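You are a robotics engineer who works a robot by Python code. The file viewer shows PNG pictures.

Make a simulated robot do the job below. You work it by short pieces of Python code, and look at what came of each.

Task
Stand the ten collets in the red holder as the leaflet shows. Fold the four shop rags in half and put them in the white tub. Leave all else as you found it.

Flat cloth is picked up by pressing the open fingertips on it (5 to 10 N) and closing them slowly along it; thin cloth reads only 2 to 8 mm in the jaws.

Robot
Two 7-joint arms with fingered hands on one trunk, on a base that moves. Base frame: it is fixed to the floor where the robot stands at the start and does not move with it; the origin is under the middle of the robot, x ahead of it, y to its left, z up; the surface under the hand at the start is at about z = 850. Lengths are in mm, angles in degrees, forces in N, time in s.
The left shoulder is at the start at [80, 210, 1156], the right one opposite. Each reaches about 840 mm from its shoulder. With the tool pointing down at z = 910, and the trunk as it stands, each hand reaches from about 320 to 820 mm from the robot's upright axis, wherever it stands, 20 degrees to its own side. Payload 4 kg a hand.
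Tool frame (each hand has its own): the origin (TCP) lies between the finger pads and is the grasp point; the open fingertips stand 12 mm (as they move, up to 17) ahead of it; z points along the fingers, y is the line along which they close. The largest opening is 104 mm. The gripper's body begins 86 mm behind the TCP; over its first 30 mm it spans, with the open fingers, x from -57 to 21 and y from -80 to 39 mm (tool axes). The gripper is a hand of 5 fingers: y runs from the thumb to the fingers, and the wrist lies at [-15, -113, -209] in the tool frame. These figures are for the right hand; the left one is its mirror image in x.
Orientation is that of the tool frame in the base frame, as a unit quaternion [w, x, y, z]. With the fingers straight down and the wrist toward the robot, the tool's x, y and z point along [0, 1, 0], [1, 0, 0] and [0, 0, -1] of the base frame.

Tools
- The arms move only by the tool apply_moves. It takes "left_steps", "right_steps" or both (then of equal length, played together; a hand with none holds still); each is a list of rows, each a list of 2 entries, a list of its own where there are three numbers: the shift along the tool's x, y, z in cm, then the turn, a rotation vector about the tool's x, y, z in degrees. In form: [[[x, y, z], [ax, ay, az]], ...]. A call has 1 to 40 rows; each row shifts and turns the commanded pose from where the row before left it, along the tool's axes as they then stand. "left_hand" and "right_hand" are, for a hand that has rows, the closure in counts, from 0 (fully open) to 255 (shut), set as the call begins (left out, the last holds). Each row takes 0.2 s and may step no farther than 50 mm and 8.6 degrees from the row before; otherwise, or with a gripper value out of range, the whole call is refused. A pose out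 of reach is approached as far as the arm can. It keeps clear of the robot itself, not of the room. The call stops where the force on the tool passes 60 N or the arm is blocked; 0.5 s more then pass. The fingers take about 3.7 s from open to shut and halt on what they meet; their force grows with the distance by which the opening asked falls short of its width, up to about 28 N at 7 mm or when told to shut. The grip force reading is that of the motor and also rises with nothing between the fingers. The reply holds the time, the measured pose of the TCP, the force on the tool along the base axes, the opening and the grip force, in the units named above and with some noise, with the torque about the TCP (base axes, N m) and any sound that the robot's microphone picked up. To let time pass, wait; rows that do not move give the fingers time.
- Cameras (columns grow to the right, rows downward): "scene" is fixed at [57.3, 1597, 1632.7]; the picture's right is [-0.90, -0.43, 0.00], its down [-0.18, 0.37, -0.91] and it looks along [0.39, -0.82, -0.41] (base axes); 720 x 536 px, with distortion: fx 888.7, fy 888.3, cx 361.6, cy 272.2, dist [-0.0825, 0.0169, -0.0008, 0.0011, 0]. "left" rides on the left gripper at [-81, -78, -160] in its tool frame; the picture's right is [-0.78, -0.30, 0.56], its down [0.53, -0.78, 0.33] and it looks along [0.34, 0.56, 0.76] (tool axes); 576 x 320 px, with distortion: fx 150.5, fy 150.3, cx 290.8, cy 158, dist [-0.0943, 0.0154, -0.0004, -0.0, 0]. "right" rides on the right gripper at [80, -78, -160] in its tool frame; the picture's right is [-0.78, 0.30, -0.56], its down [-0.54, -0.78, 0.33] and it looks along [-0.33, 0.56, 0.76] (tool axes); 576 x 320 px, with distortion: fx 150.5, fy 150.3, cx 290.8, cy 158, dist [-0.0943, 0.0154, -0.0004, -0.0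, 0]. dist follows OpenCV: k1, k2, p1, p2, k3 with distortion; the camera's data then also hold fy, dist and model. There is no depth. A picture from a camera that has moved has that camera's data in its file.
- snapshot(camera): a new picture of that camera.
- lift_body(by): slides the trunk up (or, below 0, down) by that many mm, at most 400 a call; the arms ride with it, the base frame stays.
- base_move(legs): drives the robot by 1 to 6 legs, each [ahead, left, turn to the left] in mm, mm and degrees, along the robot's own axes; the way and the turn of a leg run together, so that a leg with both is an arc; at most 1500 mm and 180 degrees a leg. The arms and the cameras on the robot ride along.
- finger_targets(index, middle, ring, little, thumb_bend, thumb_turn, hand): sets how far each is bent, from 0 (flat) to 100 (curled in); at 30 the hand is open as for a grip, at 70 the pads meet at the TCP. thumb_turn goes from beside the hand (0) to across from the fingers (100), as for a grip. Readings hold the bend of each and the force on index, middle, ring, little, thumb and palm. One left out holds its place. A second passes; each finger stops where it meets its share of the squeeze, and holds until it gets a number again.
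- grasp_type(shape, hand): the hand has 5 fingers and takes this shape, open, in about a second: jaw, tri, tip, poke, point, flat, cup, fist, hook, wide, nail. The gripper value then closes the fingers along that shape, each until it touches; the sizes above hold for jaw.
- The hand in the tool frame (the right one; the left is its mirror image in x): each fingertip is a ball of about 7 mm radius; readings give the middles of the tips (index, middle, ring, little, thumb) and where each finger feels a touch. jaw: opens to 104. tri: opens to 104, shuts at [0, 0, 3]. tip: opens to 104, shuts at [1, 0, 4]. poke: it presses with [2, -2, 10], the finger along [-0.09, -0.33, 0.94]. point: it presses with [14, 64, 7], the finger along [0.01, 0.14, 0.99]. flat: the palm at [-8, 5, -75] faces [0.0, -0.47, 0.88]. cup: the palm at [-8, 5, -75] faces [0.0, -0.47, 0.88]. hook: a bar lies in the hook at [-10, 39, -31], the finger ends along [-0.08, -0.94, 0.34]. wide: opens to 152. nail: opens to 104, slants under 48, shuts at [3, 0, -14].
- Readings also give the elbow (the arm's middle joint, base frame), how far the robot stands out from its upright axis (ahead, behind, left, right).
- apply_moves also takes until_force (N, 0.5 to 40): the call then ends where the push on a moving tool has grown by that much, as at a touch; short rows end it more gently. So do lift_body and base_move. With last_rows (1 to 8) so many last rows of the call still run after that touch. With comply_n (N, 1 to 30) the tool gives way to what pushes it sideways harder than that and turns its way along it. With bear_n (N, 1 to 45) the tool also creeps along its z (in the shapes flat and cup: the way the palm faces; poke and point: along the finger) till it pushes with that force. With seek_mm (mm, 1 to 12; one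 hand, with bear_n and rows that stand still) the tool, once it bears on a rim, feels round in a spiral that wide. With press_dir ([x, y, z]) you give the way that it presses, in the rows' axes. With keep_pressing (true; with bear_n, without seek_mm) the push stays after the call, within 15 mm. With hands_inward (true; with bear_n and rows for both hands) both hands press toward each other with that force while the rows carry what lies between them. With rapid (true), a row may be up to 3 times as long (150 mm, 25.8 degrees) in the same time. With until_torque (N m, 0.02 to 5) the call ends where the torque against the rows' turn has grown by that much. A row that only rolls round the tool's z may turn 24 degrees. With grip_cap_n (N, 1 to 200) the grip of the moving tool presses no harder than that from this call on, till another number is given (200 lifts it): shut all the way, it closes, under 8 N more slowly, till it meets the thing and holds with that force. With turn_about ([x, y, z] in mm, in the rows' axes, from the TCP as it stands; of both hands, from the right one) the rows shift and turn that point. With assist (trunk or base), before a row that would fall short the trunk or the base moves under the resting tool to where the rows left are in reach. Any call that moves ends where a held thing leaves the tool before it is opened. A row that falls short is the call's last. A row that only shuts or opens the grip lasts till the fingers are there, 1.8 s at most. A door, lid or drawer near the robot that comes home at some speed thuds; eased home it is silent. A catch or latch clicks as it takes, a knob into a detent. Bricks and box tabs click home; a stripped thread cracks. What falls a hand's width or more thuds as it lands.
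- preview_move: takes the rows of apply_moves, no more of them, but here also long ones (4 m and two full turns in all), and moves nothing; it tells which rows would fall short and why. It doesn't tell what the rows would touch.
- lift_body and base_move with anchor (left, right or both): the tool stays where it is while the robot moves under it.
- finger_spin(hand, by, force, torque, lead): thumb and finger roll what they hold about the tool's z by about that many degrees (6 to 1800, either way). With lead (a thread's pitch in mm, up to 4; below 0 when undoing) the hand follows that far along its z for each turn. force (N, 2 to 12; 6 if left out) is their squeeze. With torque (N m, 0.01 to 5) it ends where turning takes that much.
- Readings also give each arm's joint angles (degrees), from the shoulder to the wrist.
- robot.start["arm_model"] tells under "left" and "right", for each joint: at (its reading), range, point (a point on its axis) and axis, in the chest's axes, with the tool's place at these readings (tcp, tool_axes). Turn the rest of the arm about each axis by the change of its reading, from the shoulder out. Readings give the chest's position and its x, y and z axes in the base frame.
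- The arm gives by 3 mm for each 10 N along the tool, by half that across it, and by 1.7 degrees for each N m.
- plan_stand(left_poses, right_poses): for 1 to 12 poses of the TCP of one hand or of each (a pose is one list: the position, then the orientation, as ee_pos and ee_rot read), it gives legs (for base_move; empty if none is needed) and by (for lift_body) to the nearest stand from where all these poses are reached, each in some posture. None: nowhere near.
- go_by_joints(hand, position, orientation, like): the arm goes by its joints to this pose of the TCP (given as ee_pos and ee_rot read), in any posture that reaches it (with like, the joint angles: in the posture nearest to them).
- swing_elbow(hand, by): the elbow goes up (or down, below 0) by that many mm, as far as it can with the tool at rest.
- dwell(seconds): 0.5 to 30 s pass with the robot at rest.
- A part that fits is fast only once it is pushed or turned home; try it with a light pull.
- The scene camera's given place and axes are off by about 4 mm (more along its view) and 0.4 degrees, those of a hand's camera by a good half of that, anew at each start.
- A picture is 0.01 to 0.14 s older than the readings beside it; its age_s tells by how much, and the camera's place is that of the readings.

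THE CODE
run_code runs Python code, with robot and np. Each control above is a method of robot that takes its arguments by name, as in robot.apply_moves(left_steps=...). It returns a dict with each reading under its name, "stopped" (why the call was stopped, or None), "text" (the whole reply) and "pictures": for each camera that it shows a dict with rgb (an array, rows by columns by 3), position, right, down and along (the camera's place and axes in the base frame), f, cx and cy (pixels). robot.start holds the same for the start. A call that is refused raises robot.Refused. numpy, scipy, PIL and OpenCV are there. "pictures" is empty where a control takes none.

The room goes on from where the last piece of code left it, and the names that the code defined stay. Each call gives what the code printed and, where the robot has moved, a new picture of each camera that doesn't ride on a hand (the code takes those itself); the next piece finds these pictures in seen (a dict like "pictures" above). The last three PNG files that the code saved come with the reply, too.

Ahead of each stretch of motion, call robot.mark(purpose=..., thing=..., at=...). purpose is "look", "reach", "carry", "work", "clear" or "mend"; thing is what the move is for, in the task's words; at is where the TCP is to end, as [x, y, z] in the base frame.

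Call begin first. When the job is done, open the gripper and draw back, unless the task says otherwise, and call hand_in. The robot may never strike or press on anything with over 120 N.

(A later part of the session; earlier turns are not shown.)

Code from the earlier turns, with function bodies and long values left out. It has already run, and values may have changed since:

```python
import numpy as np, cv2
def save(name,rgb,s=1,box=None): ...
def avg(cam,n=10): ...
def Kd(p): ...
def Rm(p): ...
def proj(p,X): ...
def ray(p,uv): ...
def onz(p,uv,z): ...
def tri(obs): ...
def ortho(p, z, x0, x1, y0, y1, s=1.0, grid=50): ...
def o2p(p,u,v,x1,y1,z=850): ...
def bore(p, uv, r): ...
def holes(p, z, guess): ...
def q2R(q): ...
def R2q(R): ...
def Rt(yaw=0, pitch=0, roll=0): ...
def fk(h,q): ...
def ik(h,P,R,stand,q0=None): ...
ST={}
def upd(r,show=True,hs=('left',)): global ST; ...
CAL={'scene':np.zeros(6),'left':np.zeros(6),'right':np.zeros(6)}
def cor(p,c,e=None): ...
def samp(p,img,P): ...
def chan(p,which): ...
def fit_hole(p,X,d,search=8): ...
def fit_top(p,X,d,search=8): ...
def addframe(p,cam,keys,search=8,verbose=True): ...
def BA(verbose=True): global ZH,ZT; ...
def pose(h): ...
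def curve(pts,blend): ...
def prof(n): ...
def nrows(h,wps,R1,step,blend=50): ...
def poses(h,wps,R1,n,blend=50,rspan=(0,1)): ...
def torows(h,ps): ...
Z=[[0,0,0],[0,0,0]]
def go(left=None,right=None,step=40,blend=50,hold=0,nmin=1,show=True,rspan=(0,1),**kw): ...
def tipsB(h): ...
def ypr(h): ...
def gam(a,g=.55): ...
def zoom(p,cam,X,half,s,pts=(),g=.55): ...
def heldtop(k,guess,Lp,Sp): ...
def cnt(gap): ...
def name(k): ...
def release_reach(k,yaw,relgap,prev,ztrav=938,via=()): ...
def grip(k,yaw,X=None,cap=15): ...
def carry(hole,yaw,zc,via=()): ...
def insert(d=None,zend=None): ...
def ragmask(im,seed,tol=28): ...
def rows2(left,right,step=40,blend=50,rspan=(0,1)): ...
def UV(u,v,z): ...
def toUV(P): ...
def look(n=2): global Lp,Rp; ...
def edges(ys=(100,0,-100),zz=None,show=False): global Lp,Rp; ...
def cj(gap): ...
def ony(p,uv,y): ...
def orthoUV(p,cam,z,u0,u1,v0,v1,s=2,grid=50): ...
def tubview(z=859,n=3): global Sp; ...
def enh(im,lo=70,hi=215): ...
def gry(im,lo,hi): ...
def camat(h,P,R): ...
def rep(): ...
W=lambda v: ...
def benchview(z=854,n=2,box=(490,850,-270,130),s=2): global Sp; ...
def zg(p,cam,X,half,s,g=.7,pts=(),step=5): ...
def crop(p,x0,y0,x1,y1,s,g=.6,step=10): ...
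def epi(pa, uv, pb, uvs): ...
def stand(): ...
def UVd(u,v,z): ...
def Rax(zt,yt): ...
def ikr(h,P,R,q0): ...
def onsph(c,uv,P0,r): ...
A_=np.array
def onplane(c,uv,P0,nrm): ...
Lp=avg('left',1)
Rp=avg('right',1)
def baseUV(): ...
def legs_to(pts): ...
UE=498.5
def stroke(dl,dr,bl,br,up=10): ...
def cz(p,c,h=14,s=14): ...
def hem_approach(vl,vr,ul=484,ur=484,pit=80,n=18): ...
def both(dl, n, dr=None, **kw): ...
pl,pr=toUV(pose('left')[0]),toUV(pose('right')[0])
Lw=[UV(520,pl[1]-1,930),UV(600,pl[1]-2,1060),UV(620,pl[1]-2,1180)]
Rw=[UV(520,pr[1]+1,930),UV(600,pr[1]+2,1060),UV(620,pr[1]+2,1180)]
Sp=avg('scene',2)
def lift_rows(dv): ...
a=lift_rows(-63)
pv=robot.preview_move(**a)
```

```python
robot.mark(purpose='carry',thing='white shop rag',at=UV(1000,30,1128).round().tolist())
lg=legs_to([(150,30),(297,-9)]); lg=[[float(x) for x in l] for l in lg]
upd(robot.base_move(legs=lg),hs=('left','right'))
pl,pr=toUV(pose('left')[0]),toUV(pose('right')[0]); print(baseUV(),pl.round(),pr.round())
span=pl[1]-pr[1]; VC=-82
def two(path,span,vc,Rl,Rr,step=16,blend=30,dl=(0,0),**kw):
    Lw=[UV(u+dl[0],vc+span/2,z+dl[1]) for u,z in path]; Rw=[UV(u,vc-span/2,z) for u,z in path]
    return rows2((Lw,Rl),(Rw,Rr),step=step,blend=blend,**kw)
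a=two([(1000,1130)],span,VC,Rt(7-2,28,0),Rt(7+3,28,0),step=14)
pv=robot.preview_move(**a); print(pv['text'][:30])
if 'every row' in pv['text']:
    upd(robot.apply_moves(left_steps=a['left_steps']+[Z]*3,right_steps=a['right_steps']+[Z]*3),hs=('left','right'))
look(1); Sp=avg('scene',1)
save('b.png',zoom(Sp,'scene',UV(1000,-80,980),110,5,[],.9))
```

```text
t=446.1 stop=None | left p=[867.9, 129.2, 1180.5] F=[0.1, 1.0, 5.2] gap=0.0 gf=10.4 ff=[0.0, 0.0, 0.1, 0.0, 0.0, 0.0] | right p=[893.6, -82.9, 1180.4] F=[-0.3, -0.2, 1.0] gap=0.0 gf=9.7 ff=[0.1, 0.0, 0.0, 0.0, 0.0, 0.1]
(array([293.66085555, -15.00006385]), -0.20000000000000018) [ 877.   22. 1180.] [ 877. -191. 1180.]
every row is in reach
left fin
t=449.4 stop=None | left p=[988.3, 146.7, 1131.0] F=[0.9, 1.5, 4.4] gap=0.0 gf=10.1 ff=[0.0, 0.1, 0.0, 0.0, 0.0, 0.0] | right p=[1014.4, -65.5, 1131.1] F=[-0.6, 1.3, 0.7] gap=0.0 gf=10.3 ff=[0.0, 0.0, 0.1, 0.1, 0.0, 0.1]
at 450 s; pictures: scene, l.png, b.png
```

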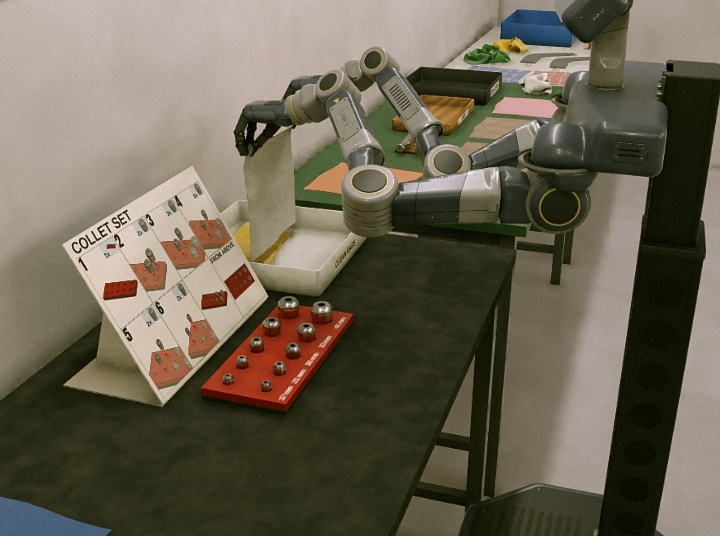

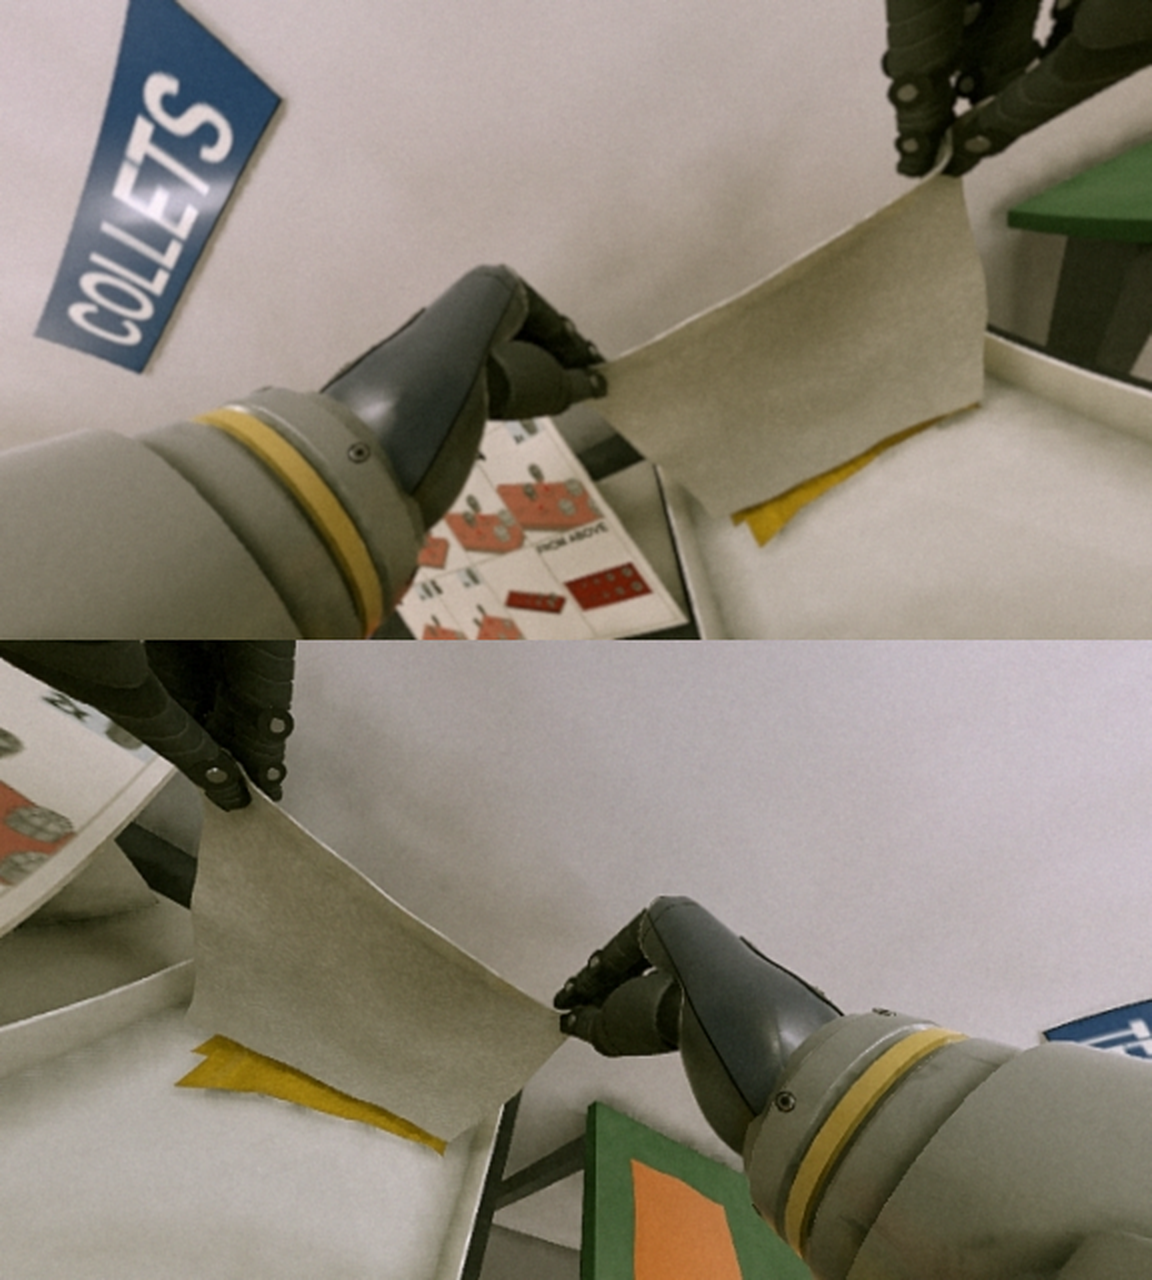

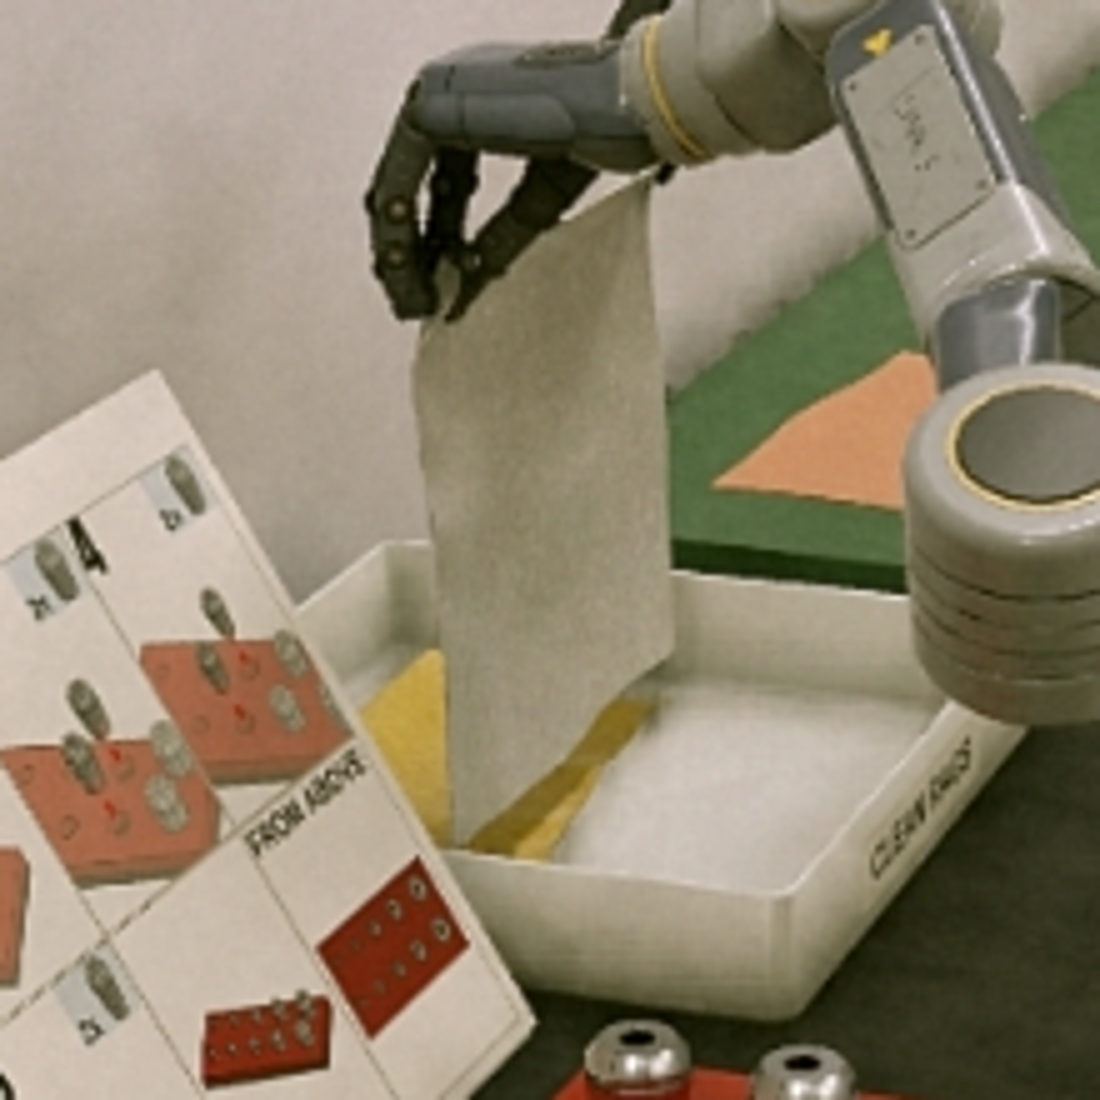

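```python
Lp=avg('left',1); Rp=avg('right',1); Sp=avg('scene',1)
cl,cr,cs=cor(Lp,CAL['left']),cor(Rp,CAL['right']),cor(Sp,CAL['scene'])
save('a.png',np.hstack([cz(Lp,(360,260),20,10),cz(Rp,(95,195),20,10),cz(Lp,(488,200),20,10),cz(Rp,(224,250),20,10)]))
c0=proj(cs,UV(1000,-80,980))[0].astype(int)-110
for nm,o in(('BR',[(cl,A_([490.5,200.5])),(cr,A_([223.5,251])),(cs,c0+A_([674,655])/5-.5)]),('BL',[(cr,A_([93.,194])),(cs,c0+A_([455,852])/5-.5)])):
    Xx,e=tri(o); print(nm,toUV(Xx).round(1),e,proj(cl,Xx).round())
```

```text
BR [1001.  -205.9  886.8] [array([-3., -2.]), array([-1.1,  2.9]), array([-0.6, -0.4])] [[487. 198.]]
BL [995.9  44.8 890.9] [array([ 0.3, -0.3]), array([0.2, 0.1])] [[359. 259.]]
at 450 s; pictures: a.png
```

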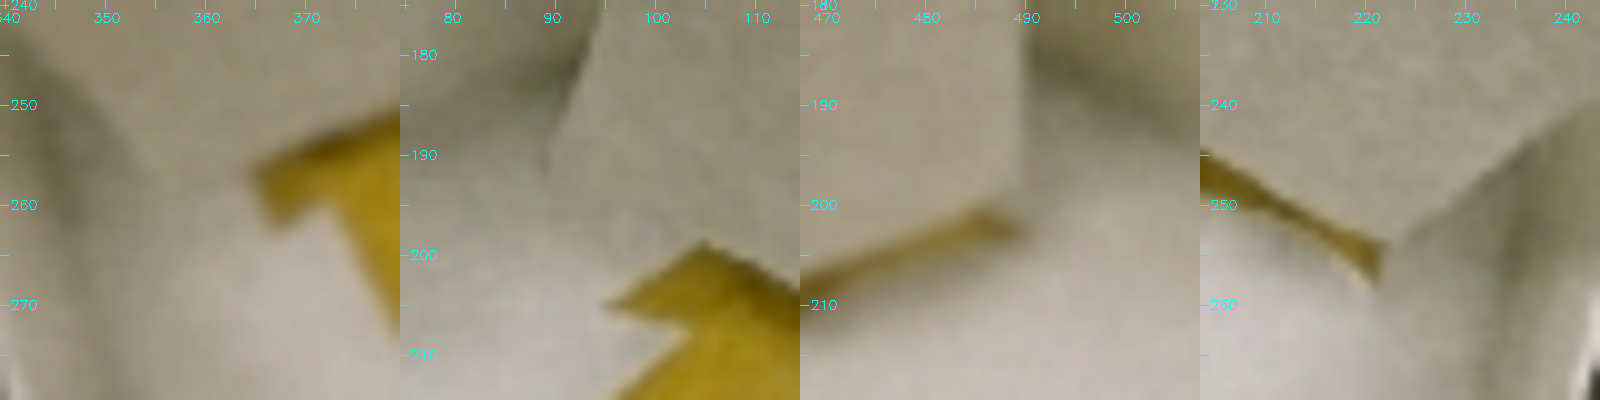

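```python
robot.mark(purpose='work',thing='white shop rag',at=UV(1122,VC+span/2,985).round().tolist())
a=two([(1006,1110),(1048,1094),(1088,1045),(1122,985)],span,VC,Rt(7-1,28,0),Rt(7+3,28,0),step=13,blend=15)
pv=robot.preview_move(**a); print(pv['text'][:30])
if 'every row' in pv['text']:
    upd(robot.apply_moves(**a),hs=('left','right'))
for h in('left','right'): print(toUV(pose(h)[0]).round(1),toUV(ST[h+'_elbow']).round())
tubview(864,1)
```

```text
every row is in reach
left fin
t=455.0 stop=None | left p=[1110.4, 161.8, 985.0] F=[1.6, -1.3, 2.5] gap=0.0 gf=9.9 ff=[0.0, 0.0, 0.1, 0.0, 0.0, 0.0] | right p=[1136.7, -52.1, 985.3] F=[0.1, 2.2, 1.1] gap=0.0 gf=10.5 ff=[0.0, 0.0, 0.0, 0.0, 0.0, 0.0]
[1121.8   25.3  985. ] [ 668.  206. 1106.]
[1121.9 -190.2  985.3] [ 639. -122. 1067.]
at 455 s; pictures: scene, l.png, a.png, b.png
```

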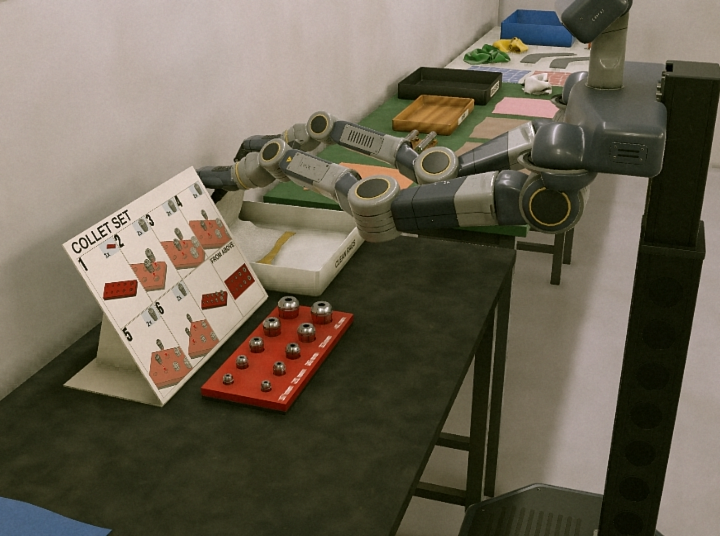

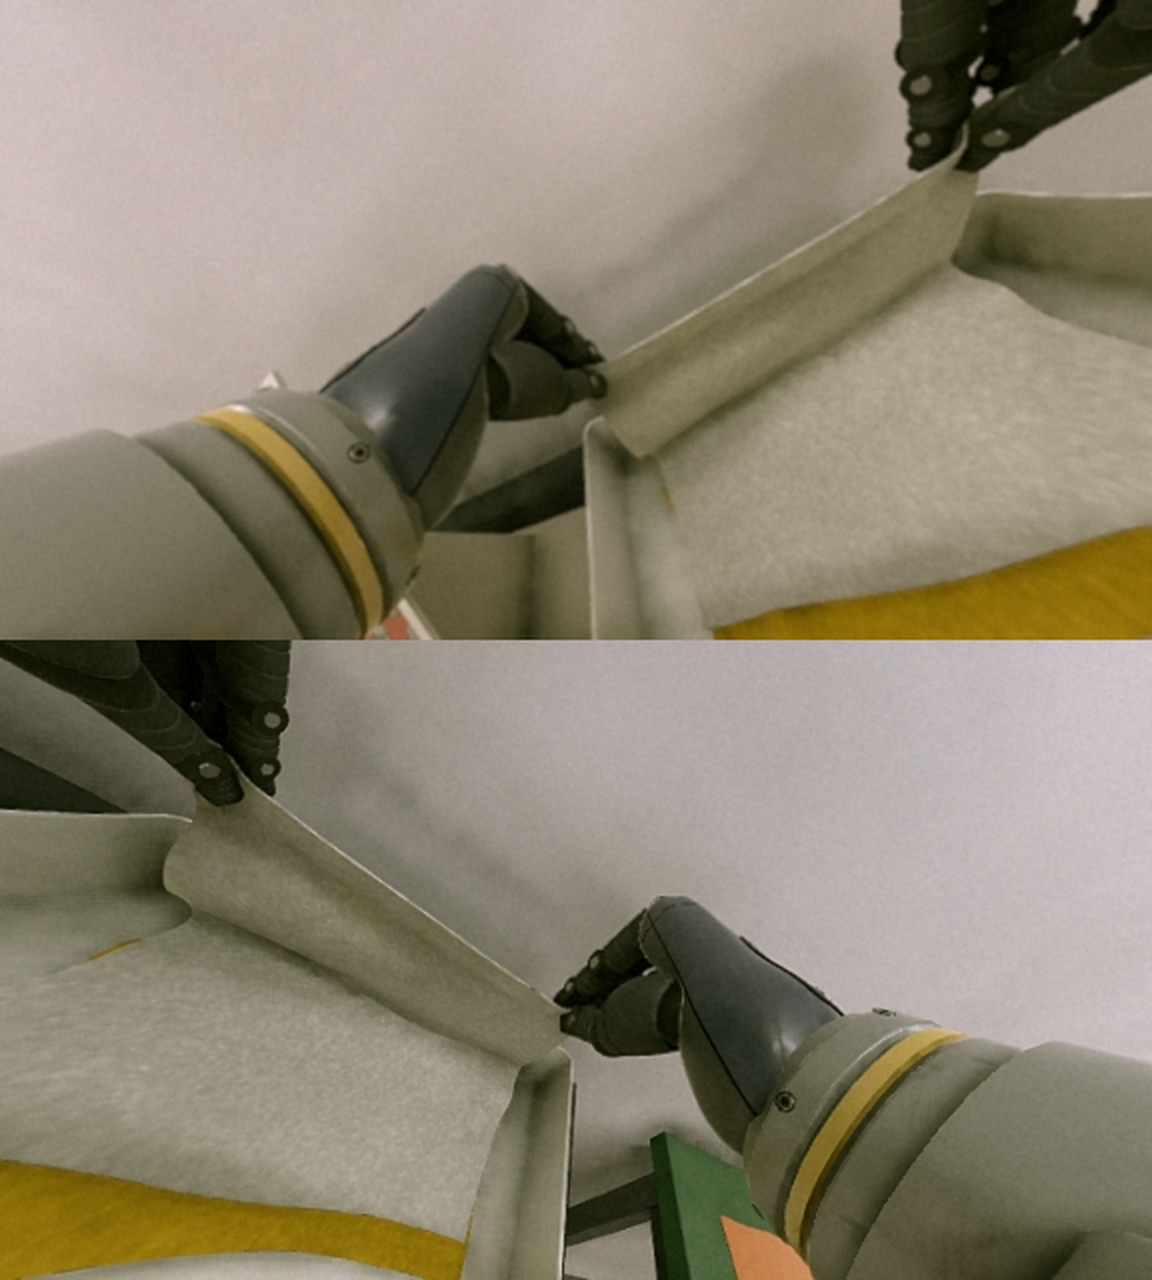

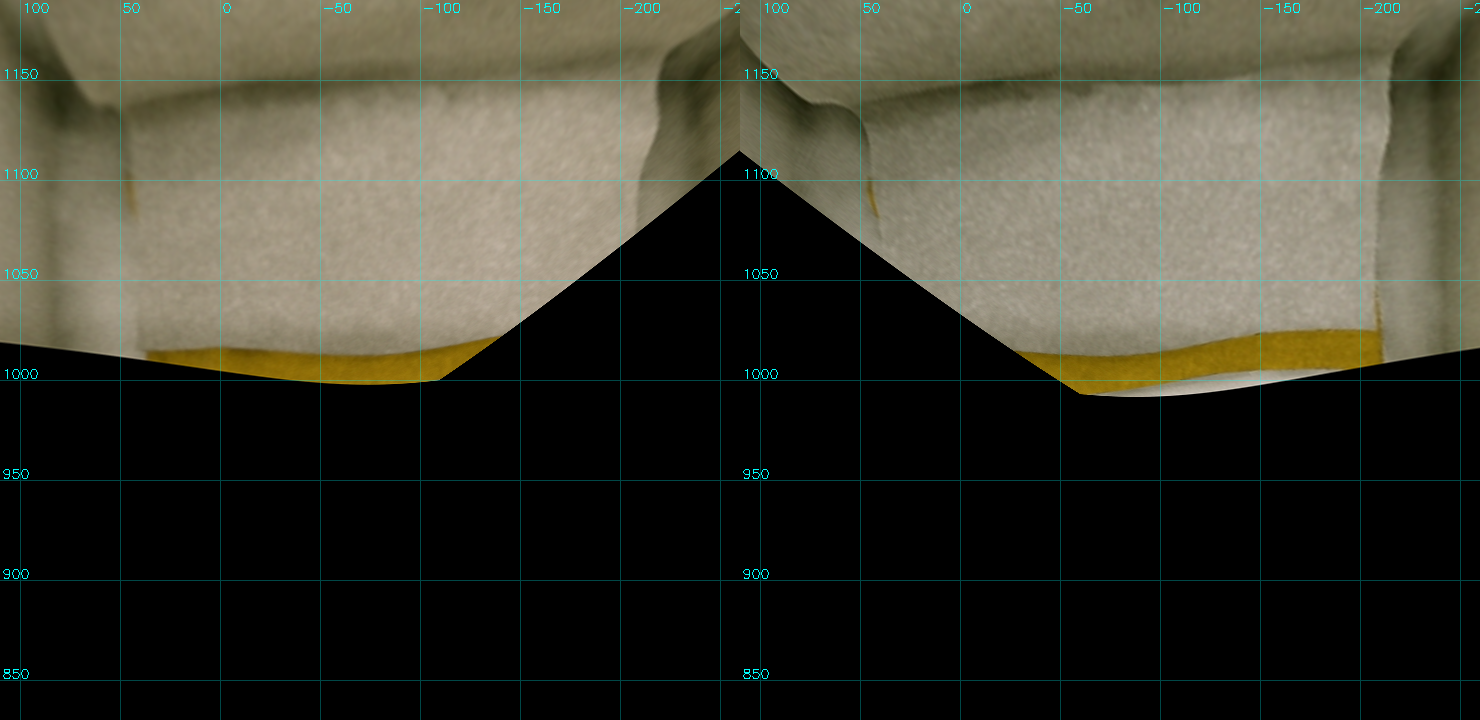

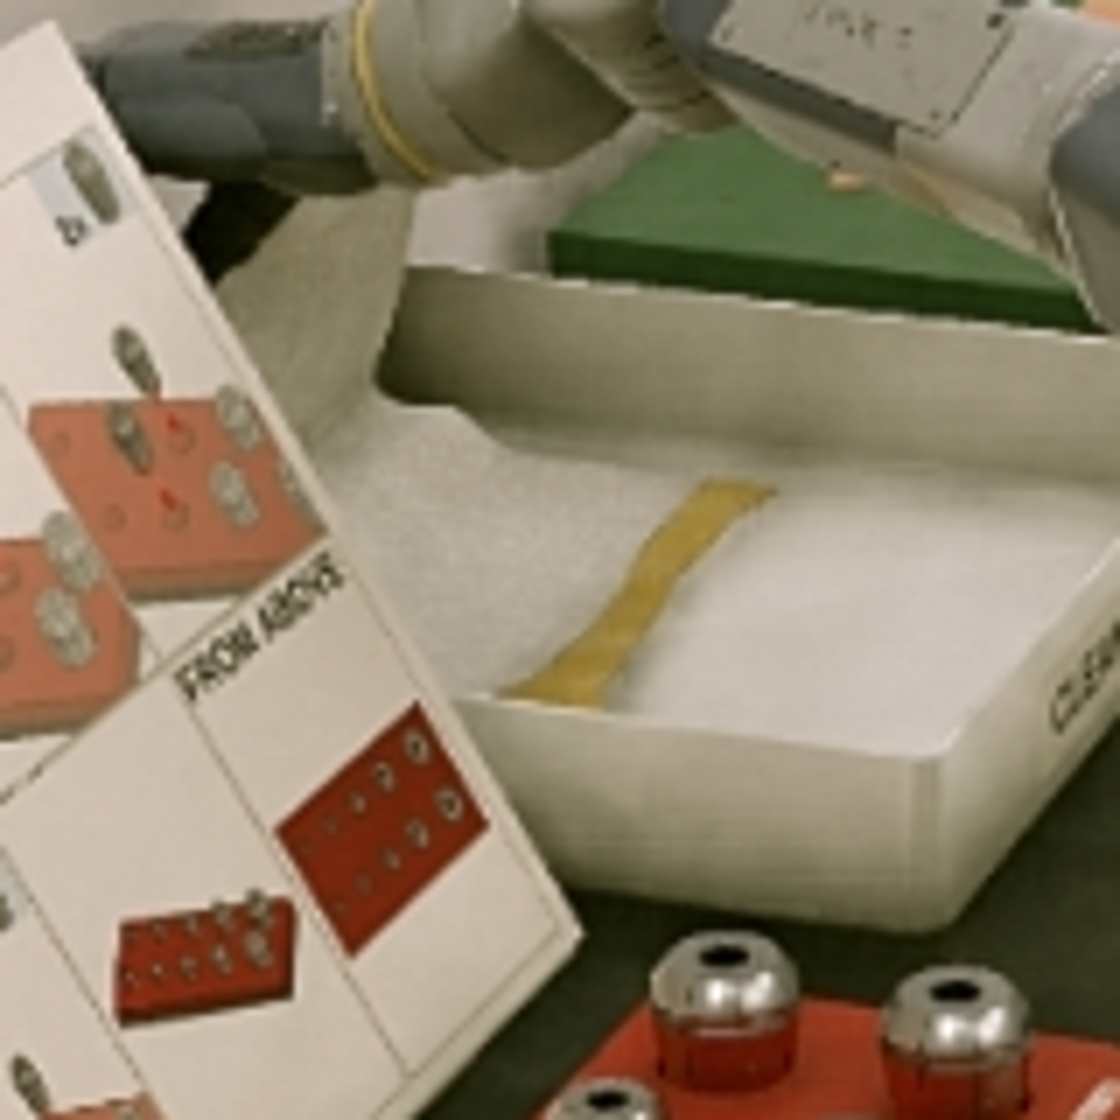

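```python
import inspect
print(span, VC, UE)
rep()
```

```text
213.65108088863667 -82 498.5
left M [0.02, 0.48, 0.07] meanF [0.79, 1.38, 4.62] [[1130.0, 21.0, 984.0], [1125.0, 37.0, 981.0], [1118.0, 24.0, 979.0]]
right M [-0.07, 0.23, 0.1] meanF [-0.24, 1.16, 1.16] [[1125.0, -183.0, 982.0], [1129.0, -201.0, 983.0], [1118.0, -193.0, 978.0]]
at 455 s; pictures: none, as the robot has not moved
```

```python
tubview(864)
print(toUV(pose('left')[0]),toUV(pose('right')[0]),baseUV())
print(ypr(pose('left')[1]),ypr(pose('right')[1]))
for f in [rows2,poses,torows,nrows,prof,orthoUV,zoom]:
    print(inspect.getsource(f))
```

```text
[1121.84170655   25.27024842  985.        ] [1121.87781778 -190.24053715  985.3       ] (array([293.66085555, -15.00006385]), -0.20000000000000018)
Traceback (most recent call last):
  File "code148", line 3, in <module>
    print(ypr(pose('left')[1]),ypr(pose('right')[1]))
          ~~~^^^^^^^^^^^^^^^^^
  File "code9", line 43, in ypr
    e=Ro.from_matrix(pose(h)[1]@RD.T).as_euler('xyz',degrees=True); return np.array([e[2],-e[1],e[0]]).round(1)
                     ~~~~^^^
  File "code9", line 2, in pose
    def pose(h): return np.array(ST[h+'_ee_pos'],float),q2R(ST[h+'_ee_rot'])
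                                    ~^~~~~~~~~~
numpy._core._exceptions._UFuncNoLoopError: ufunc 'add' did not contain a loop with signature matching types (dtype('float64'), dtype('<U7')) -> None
at 455 s; pictures: l.png, a.png, b.png
```

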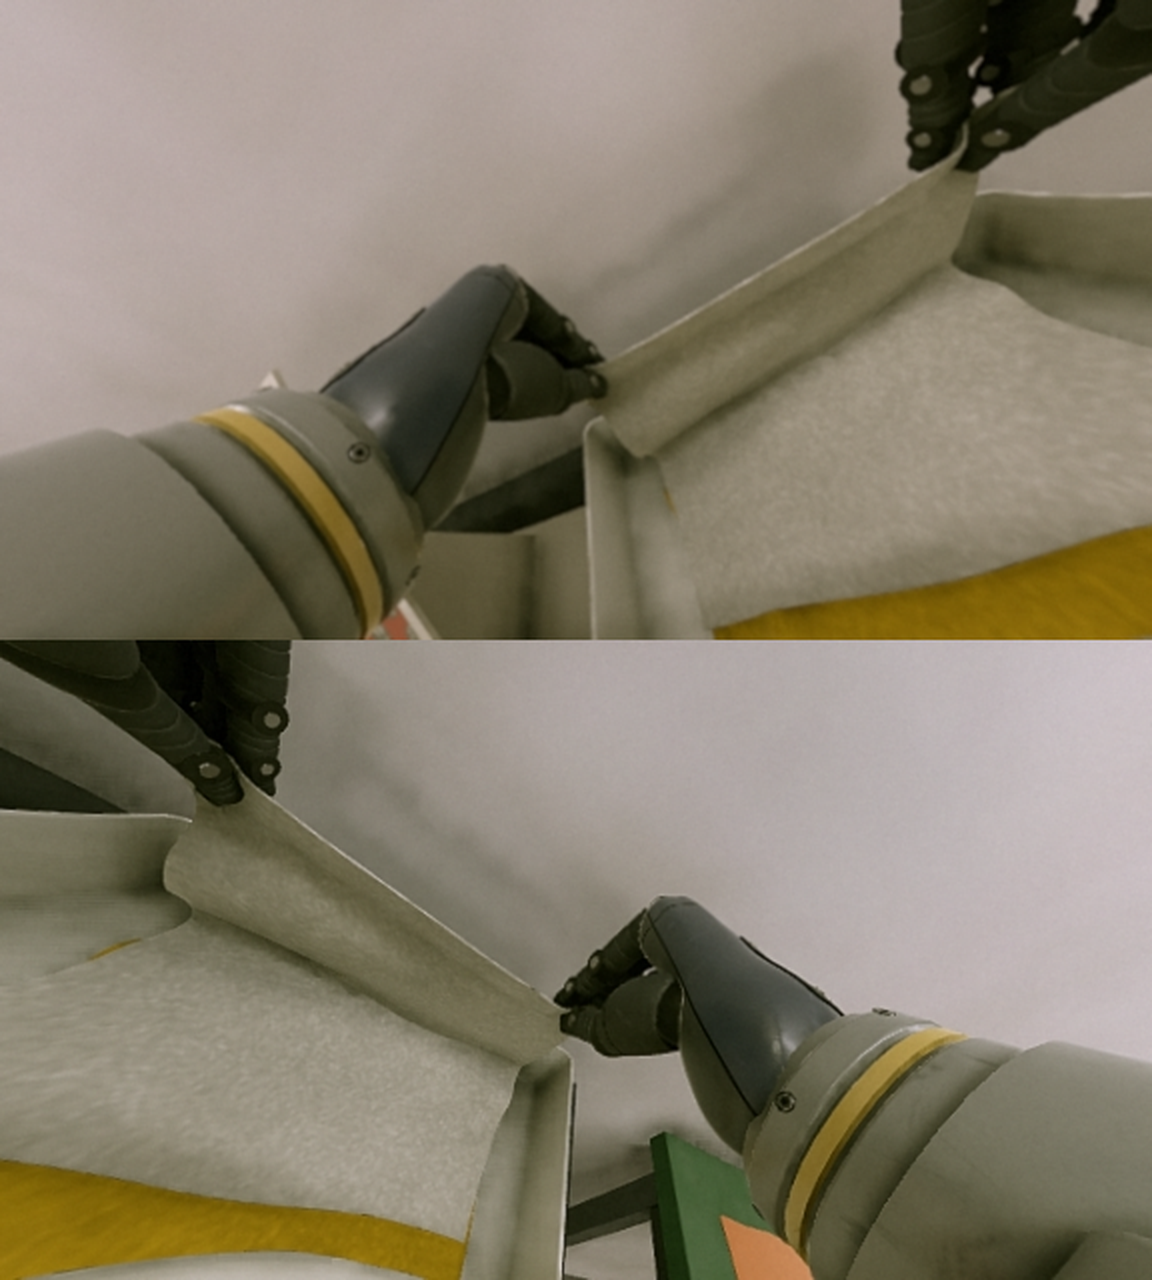

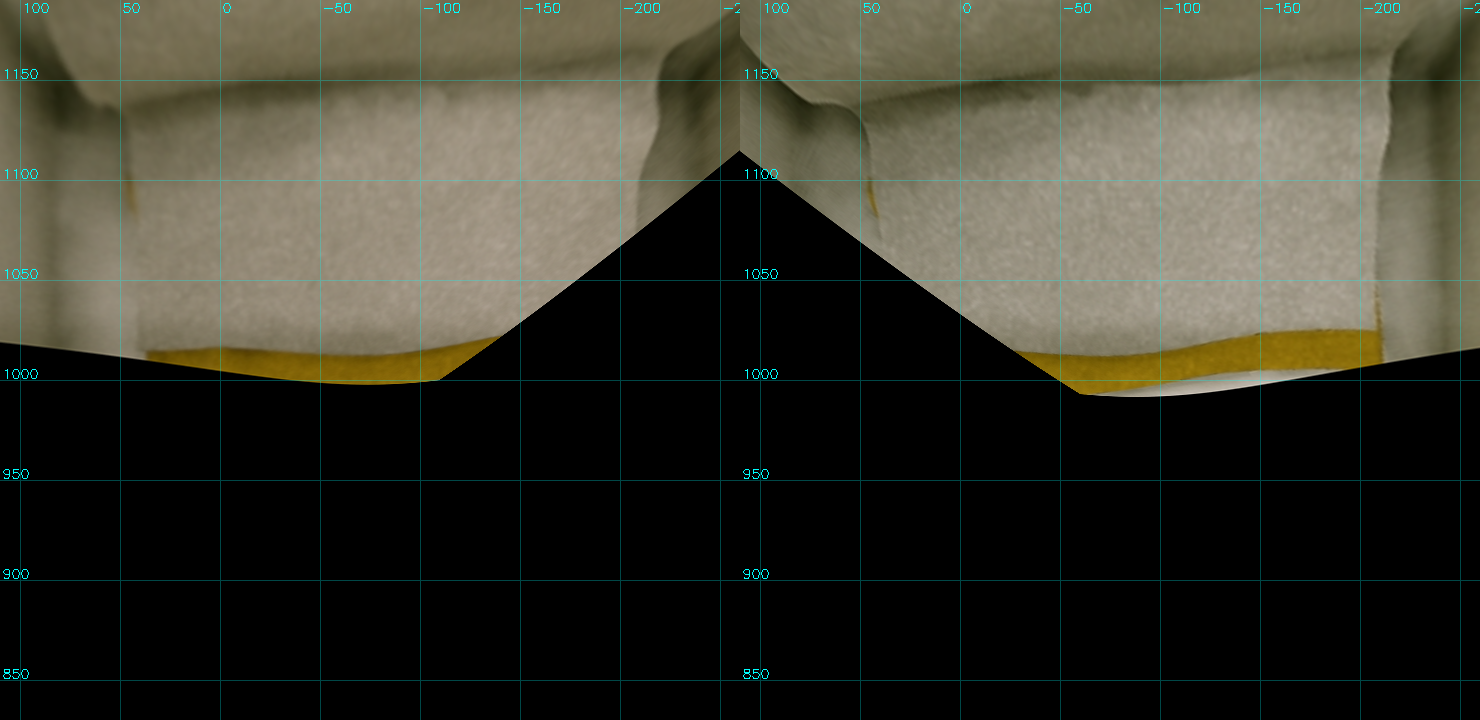

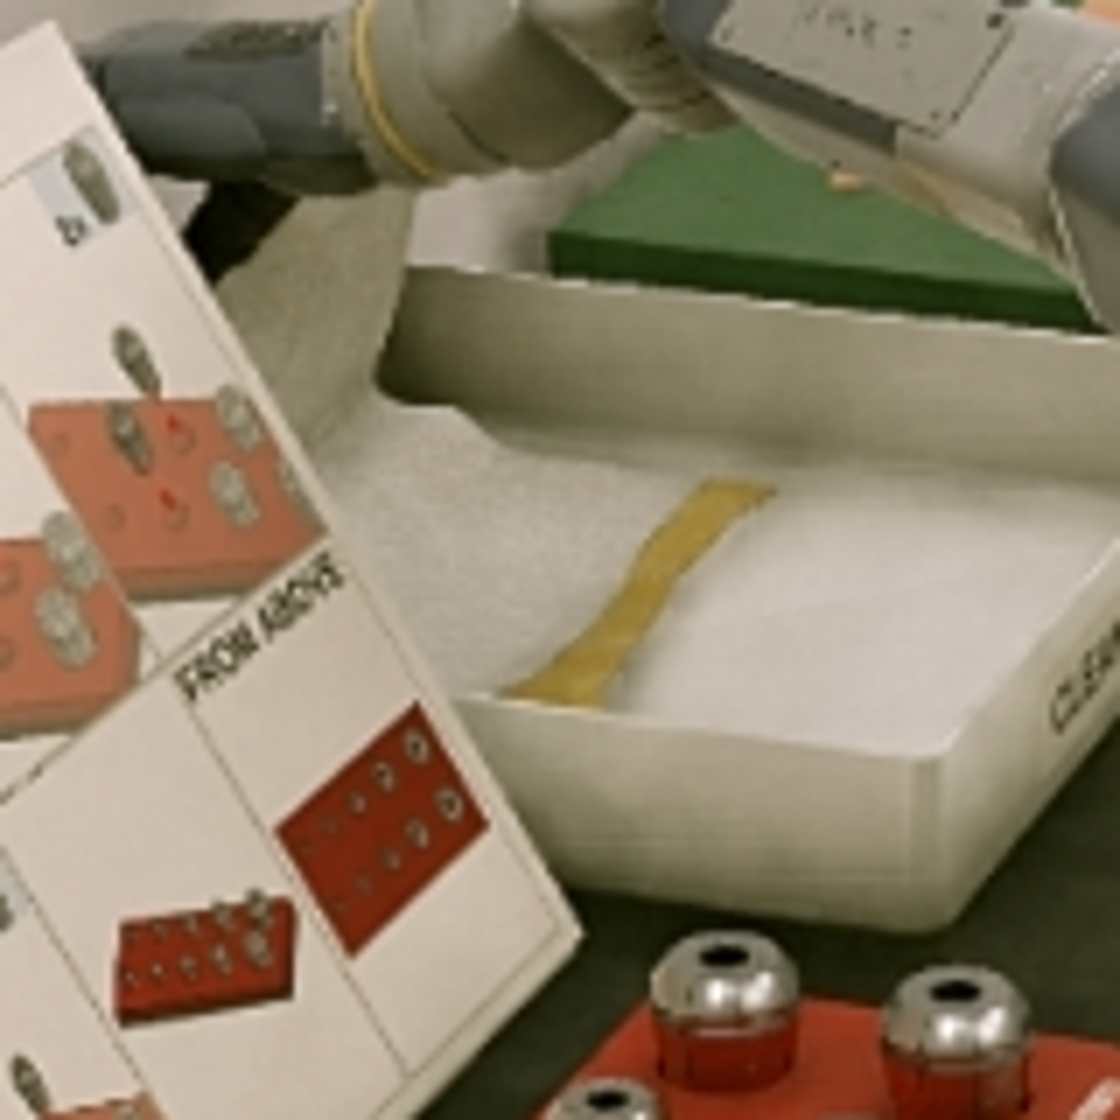

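```python
print(ypr('left'),ypr('right'))
```

```text
[ 6.1 27.7  0.2] [ 9.9 28.1 -0.3]
at 455 s; pictures: none, as the robot has not moved
```

```python
robot.mark(purpose='work',thing='white shop rag',at=UV(1048,22,903).tolist())
a=rows2(([UV(1082,24,947),UV(1046,22,903)],Rt(5,30,0)),([UV(1086,-190,947),UV(1052,-191,903)],Rt(10,30,0)),step=16,blend=30)
r=upd(robot.apply_moves(**a),hs=('left','right'))
print(toUV(pose('left')[0]),toUV(pose('right')[0]))
tubview(866)
```

```text
t=457.6 stop=None | left p=[1034.3, 149.9, 902.8] F=[0.7, 0.4, 4.1] gap=0.0 gf=10.4 ff=[0.1, 0.0, 0.0, 0.0, 0.0, 0.0] | right p=[1067.0, -61.7, 903.3] F=[1.0, 0.2, 0.7] gap=0.0 gf=10.5 ff=[0.0, 0.0, 0.1, 0.0, 0.1, 0.1]
[1044.85869922   22.73320625  902.8       ] [1051.52740531 -191.27468697  903.3       ]
at 458 s; pictures: scene, l.png, a.png, b.png
```

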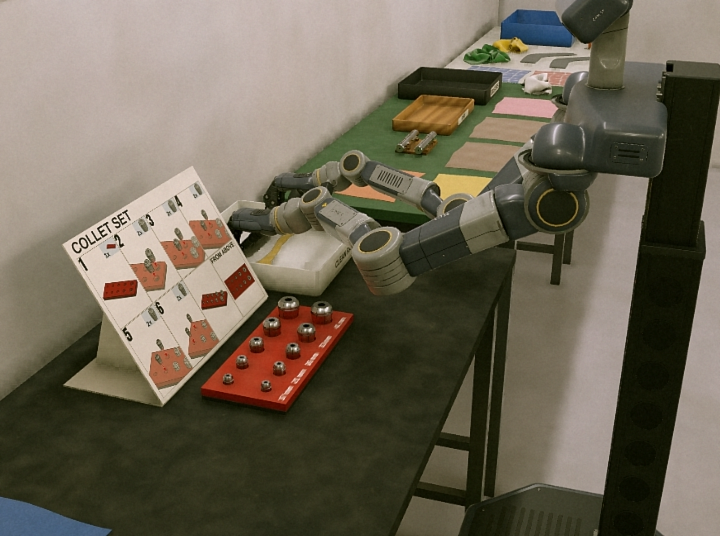

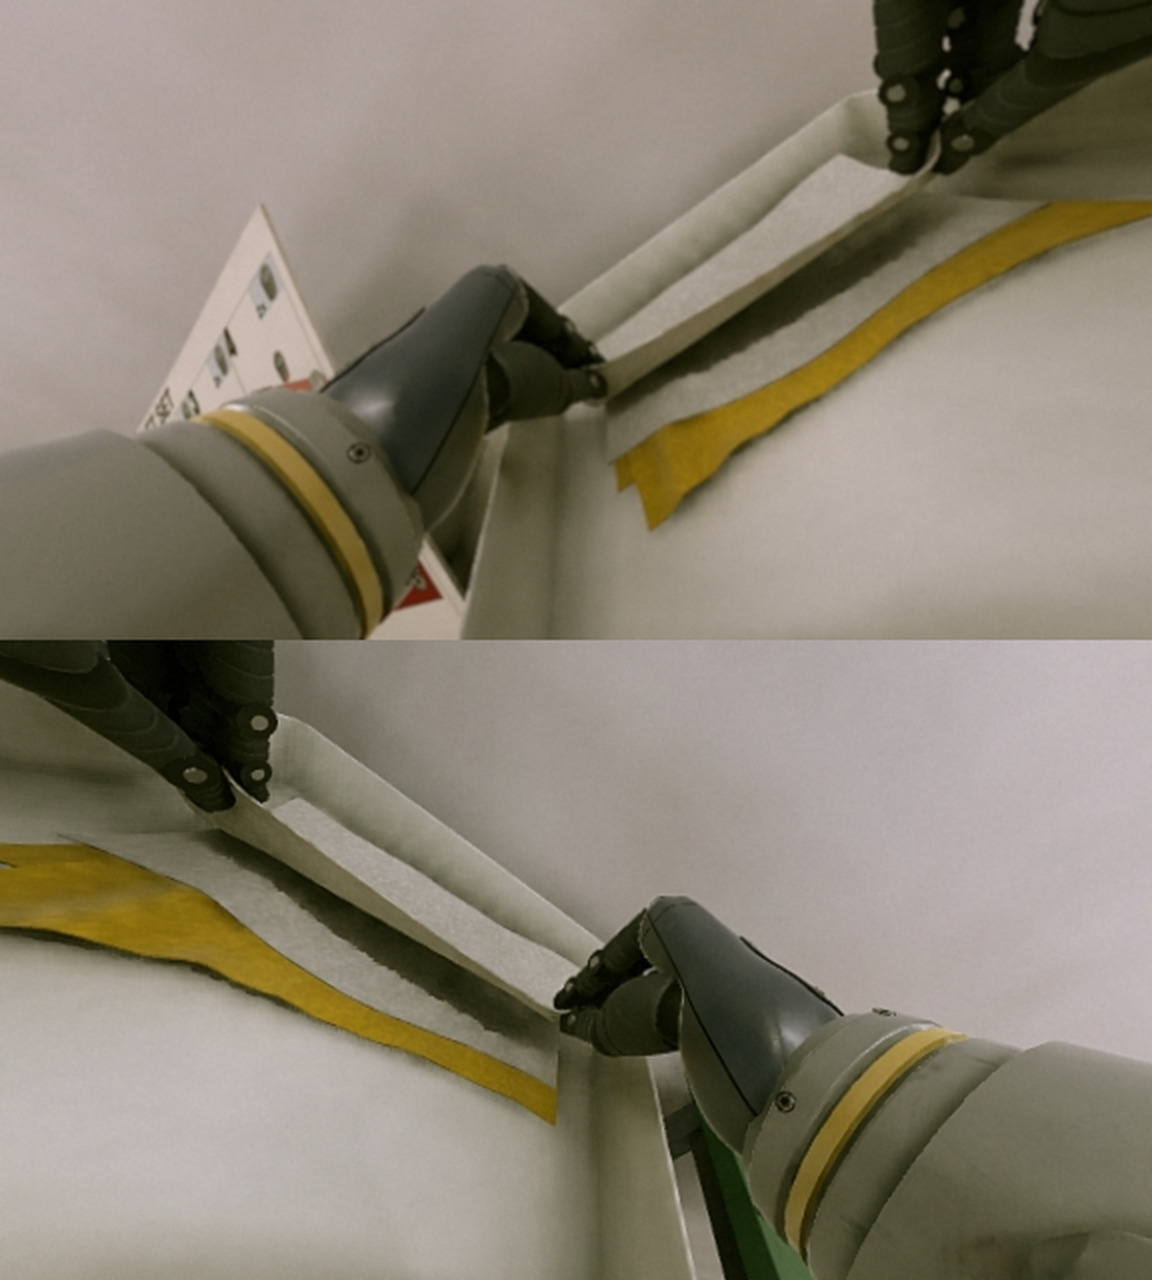

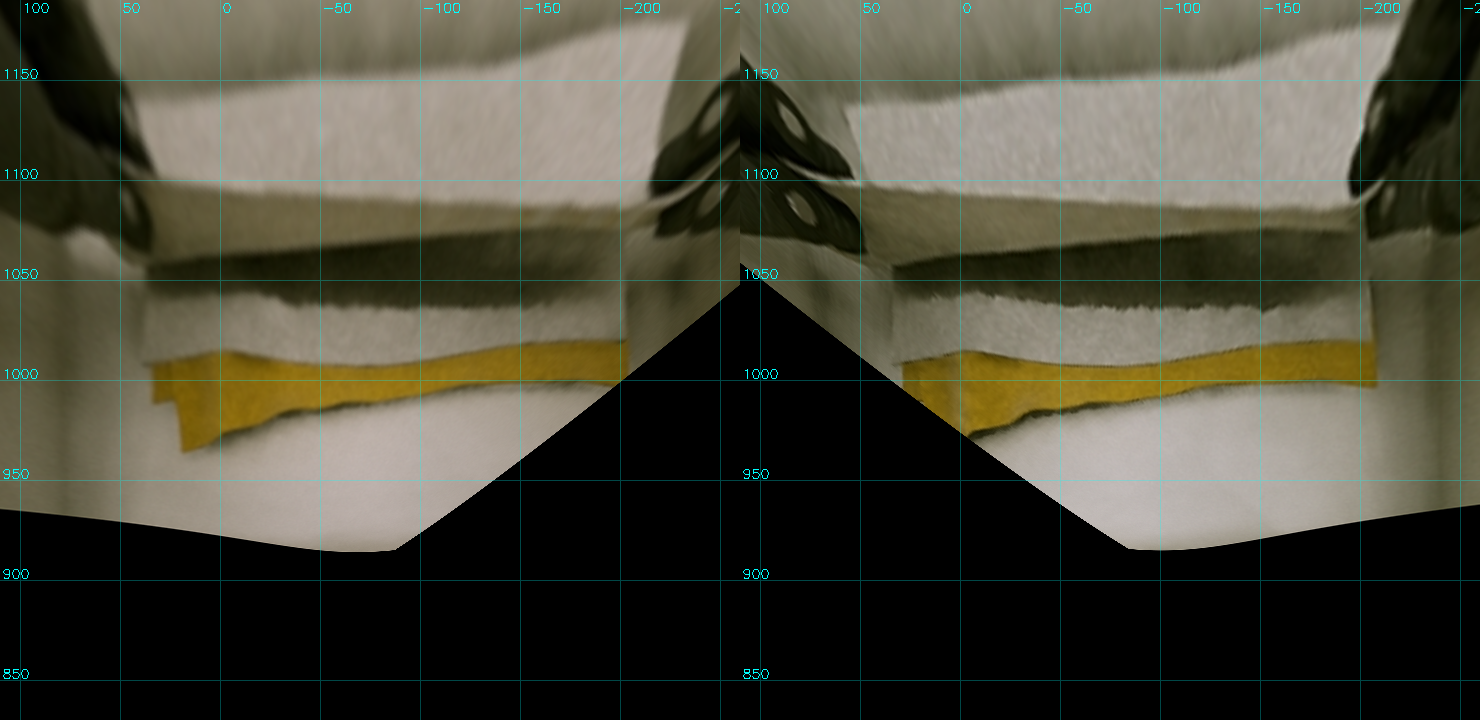

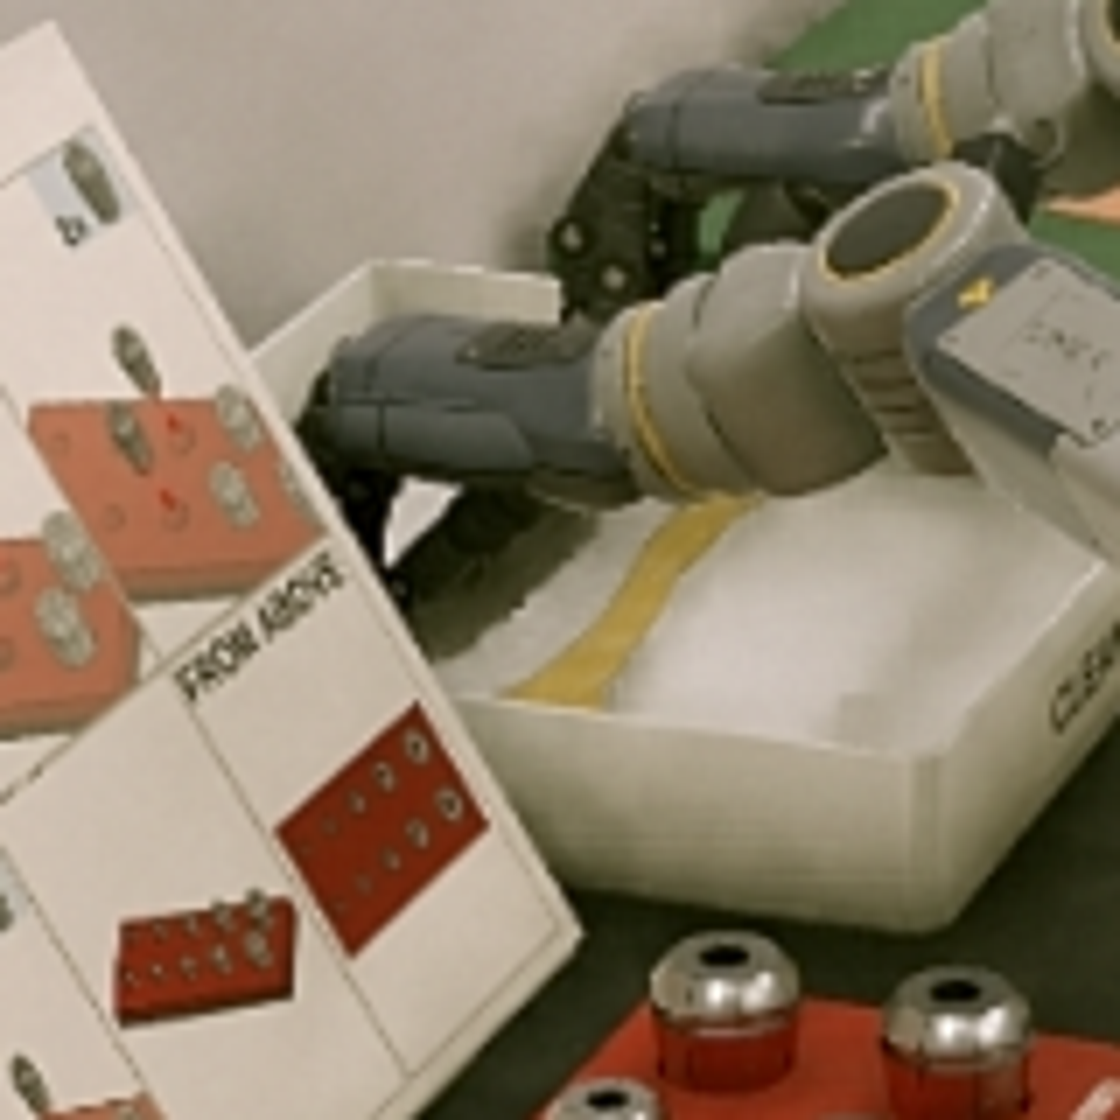

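```python
cl,cr=cor(Lp,CAL['left']),cor(Rp,CAL['right'])
for nm,a_,b_ in (('BL',(305.5,231),(28,96)),('BR',(526,100.5),(278,227)),('foldR',(420,77),None),('foldL',None,(149,79))):
    if a_ and b_:
        X,e=tri([(cl,A_(a_)),(cr,A_(b_))]); print(nm,toUV(X).round(1),e)
save('c.png',np.hstack([crop(Lp,280,150,360,270,8,g=.8),crop(Rp,240,150,320,270,8,g=.8)]))
save('d.png',np.hstack([crop(Lp,410,50,540,120,6,g=.8),crop(Rp,20,50,160,120,6,g=.8)]))
```

```text
BL [1010.2   38.1  862.6] [array([-0. , -0.1]), array([-0.2,  0.1])]
BR [1028.2 -215.8  853.8] [array([2.2, 0.9]), array([ 0.4, -1.1])]
at 458 s; pictures: c.png, d.png
```

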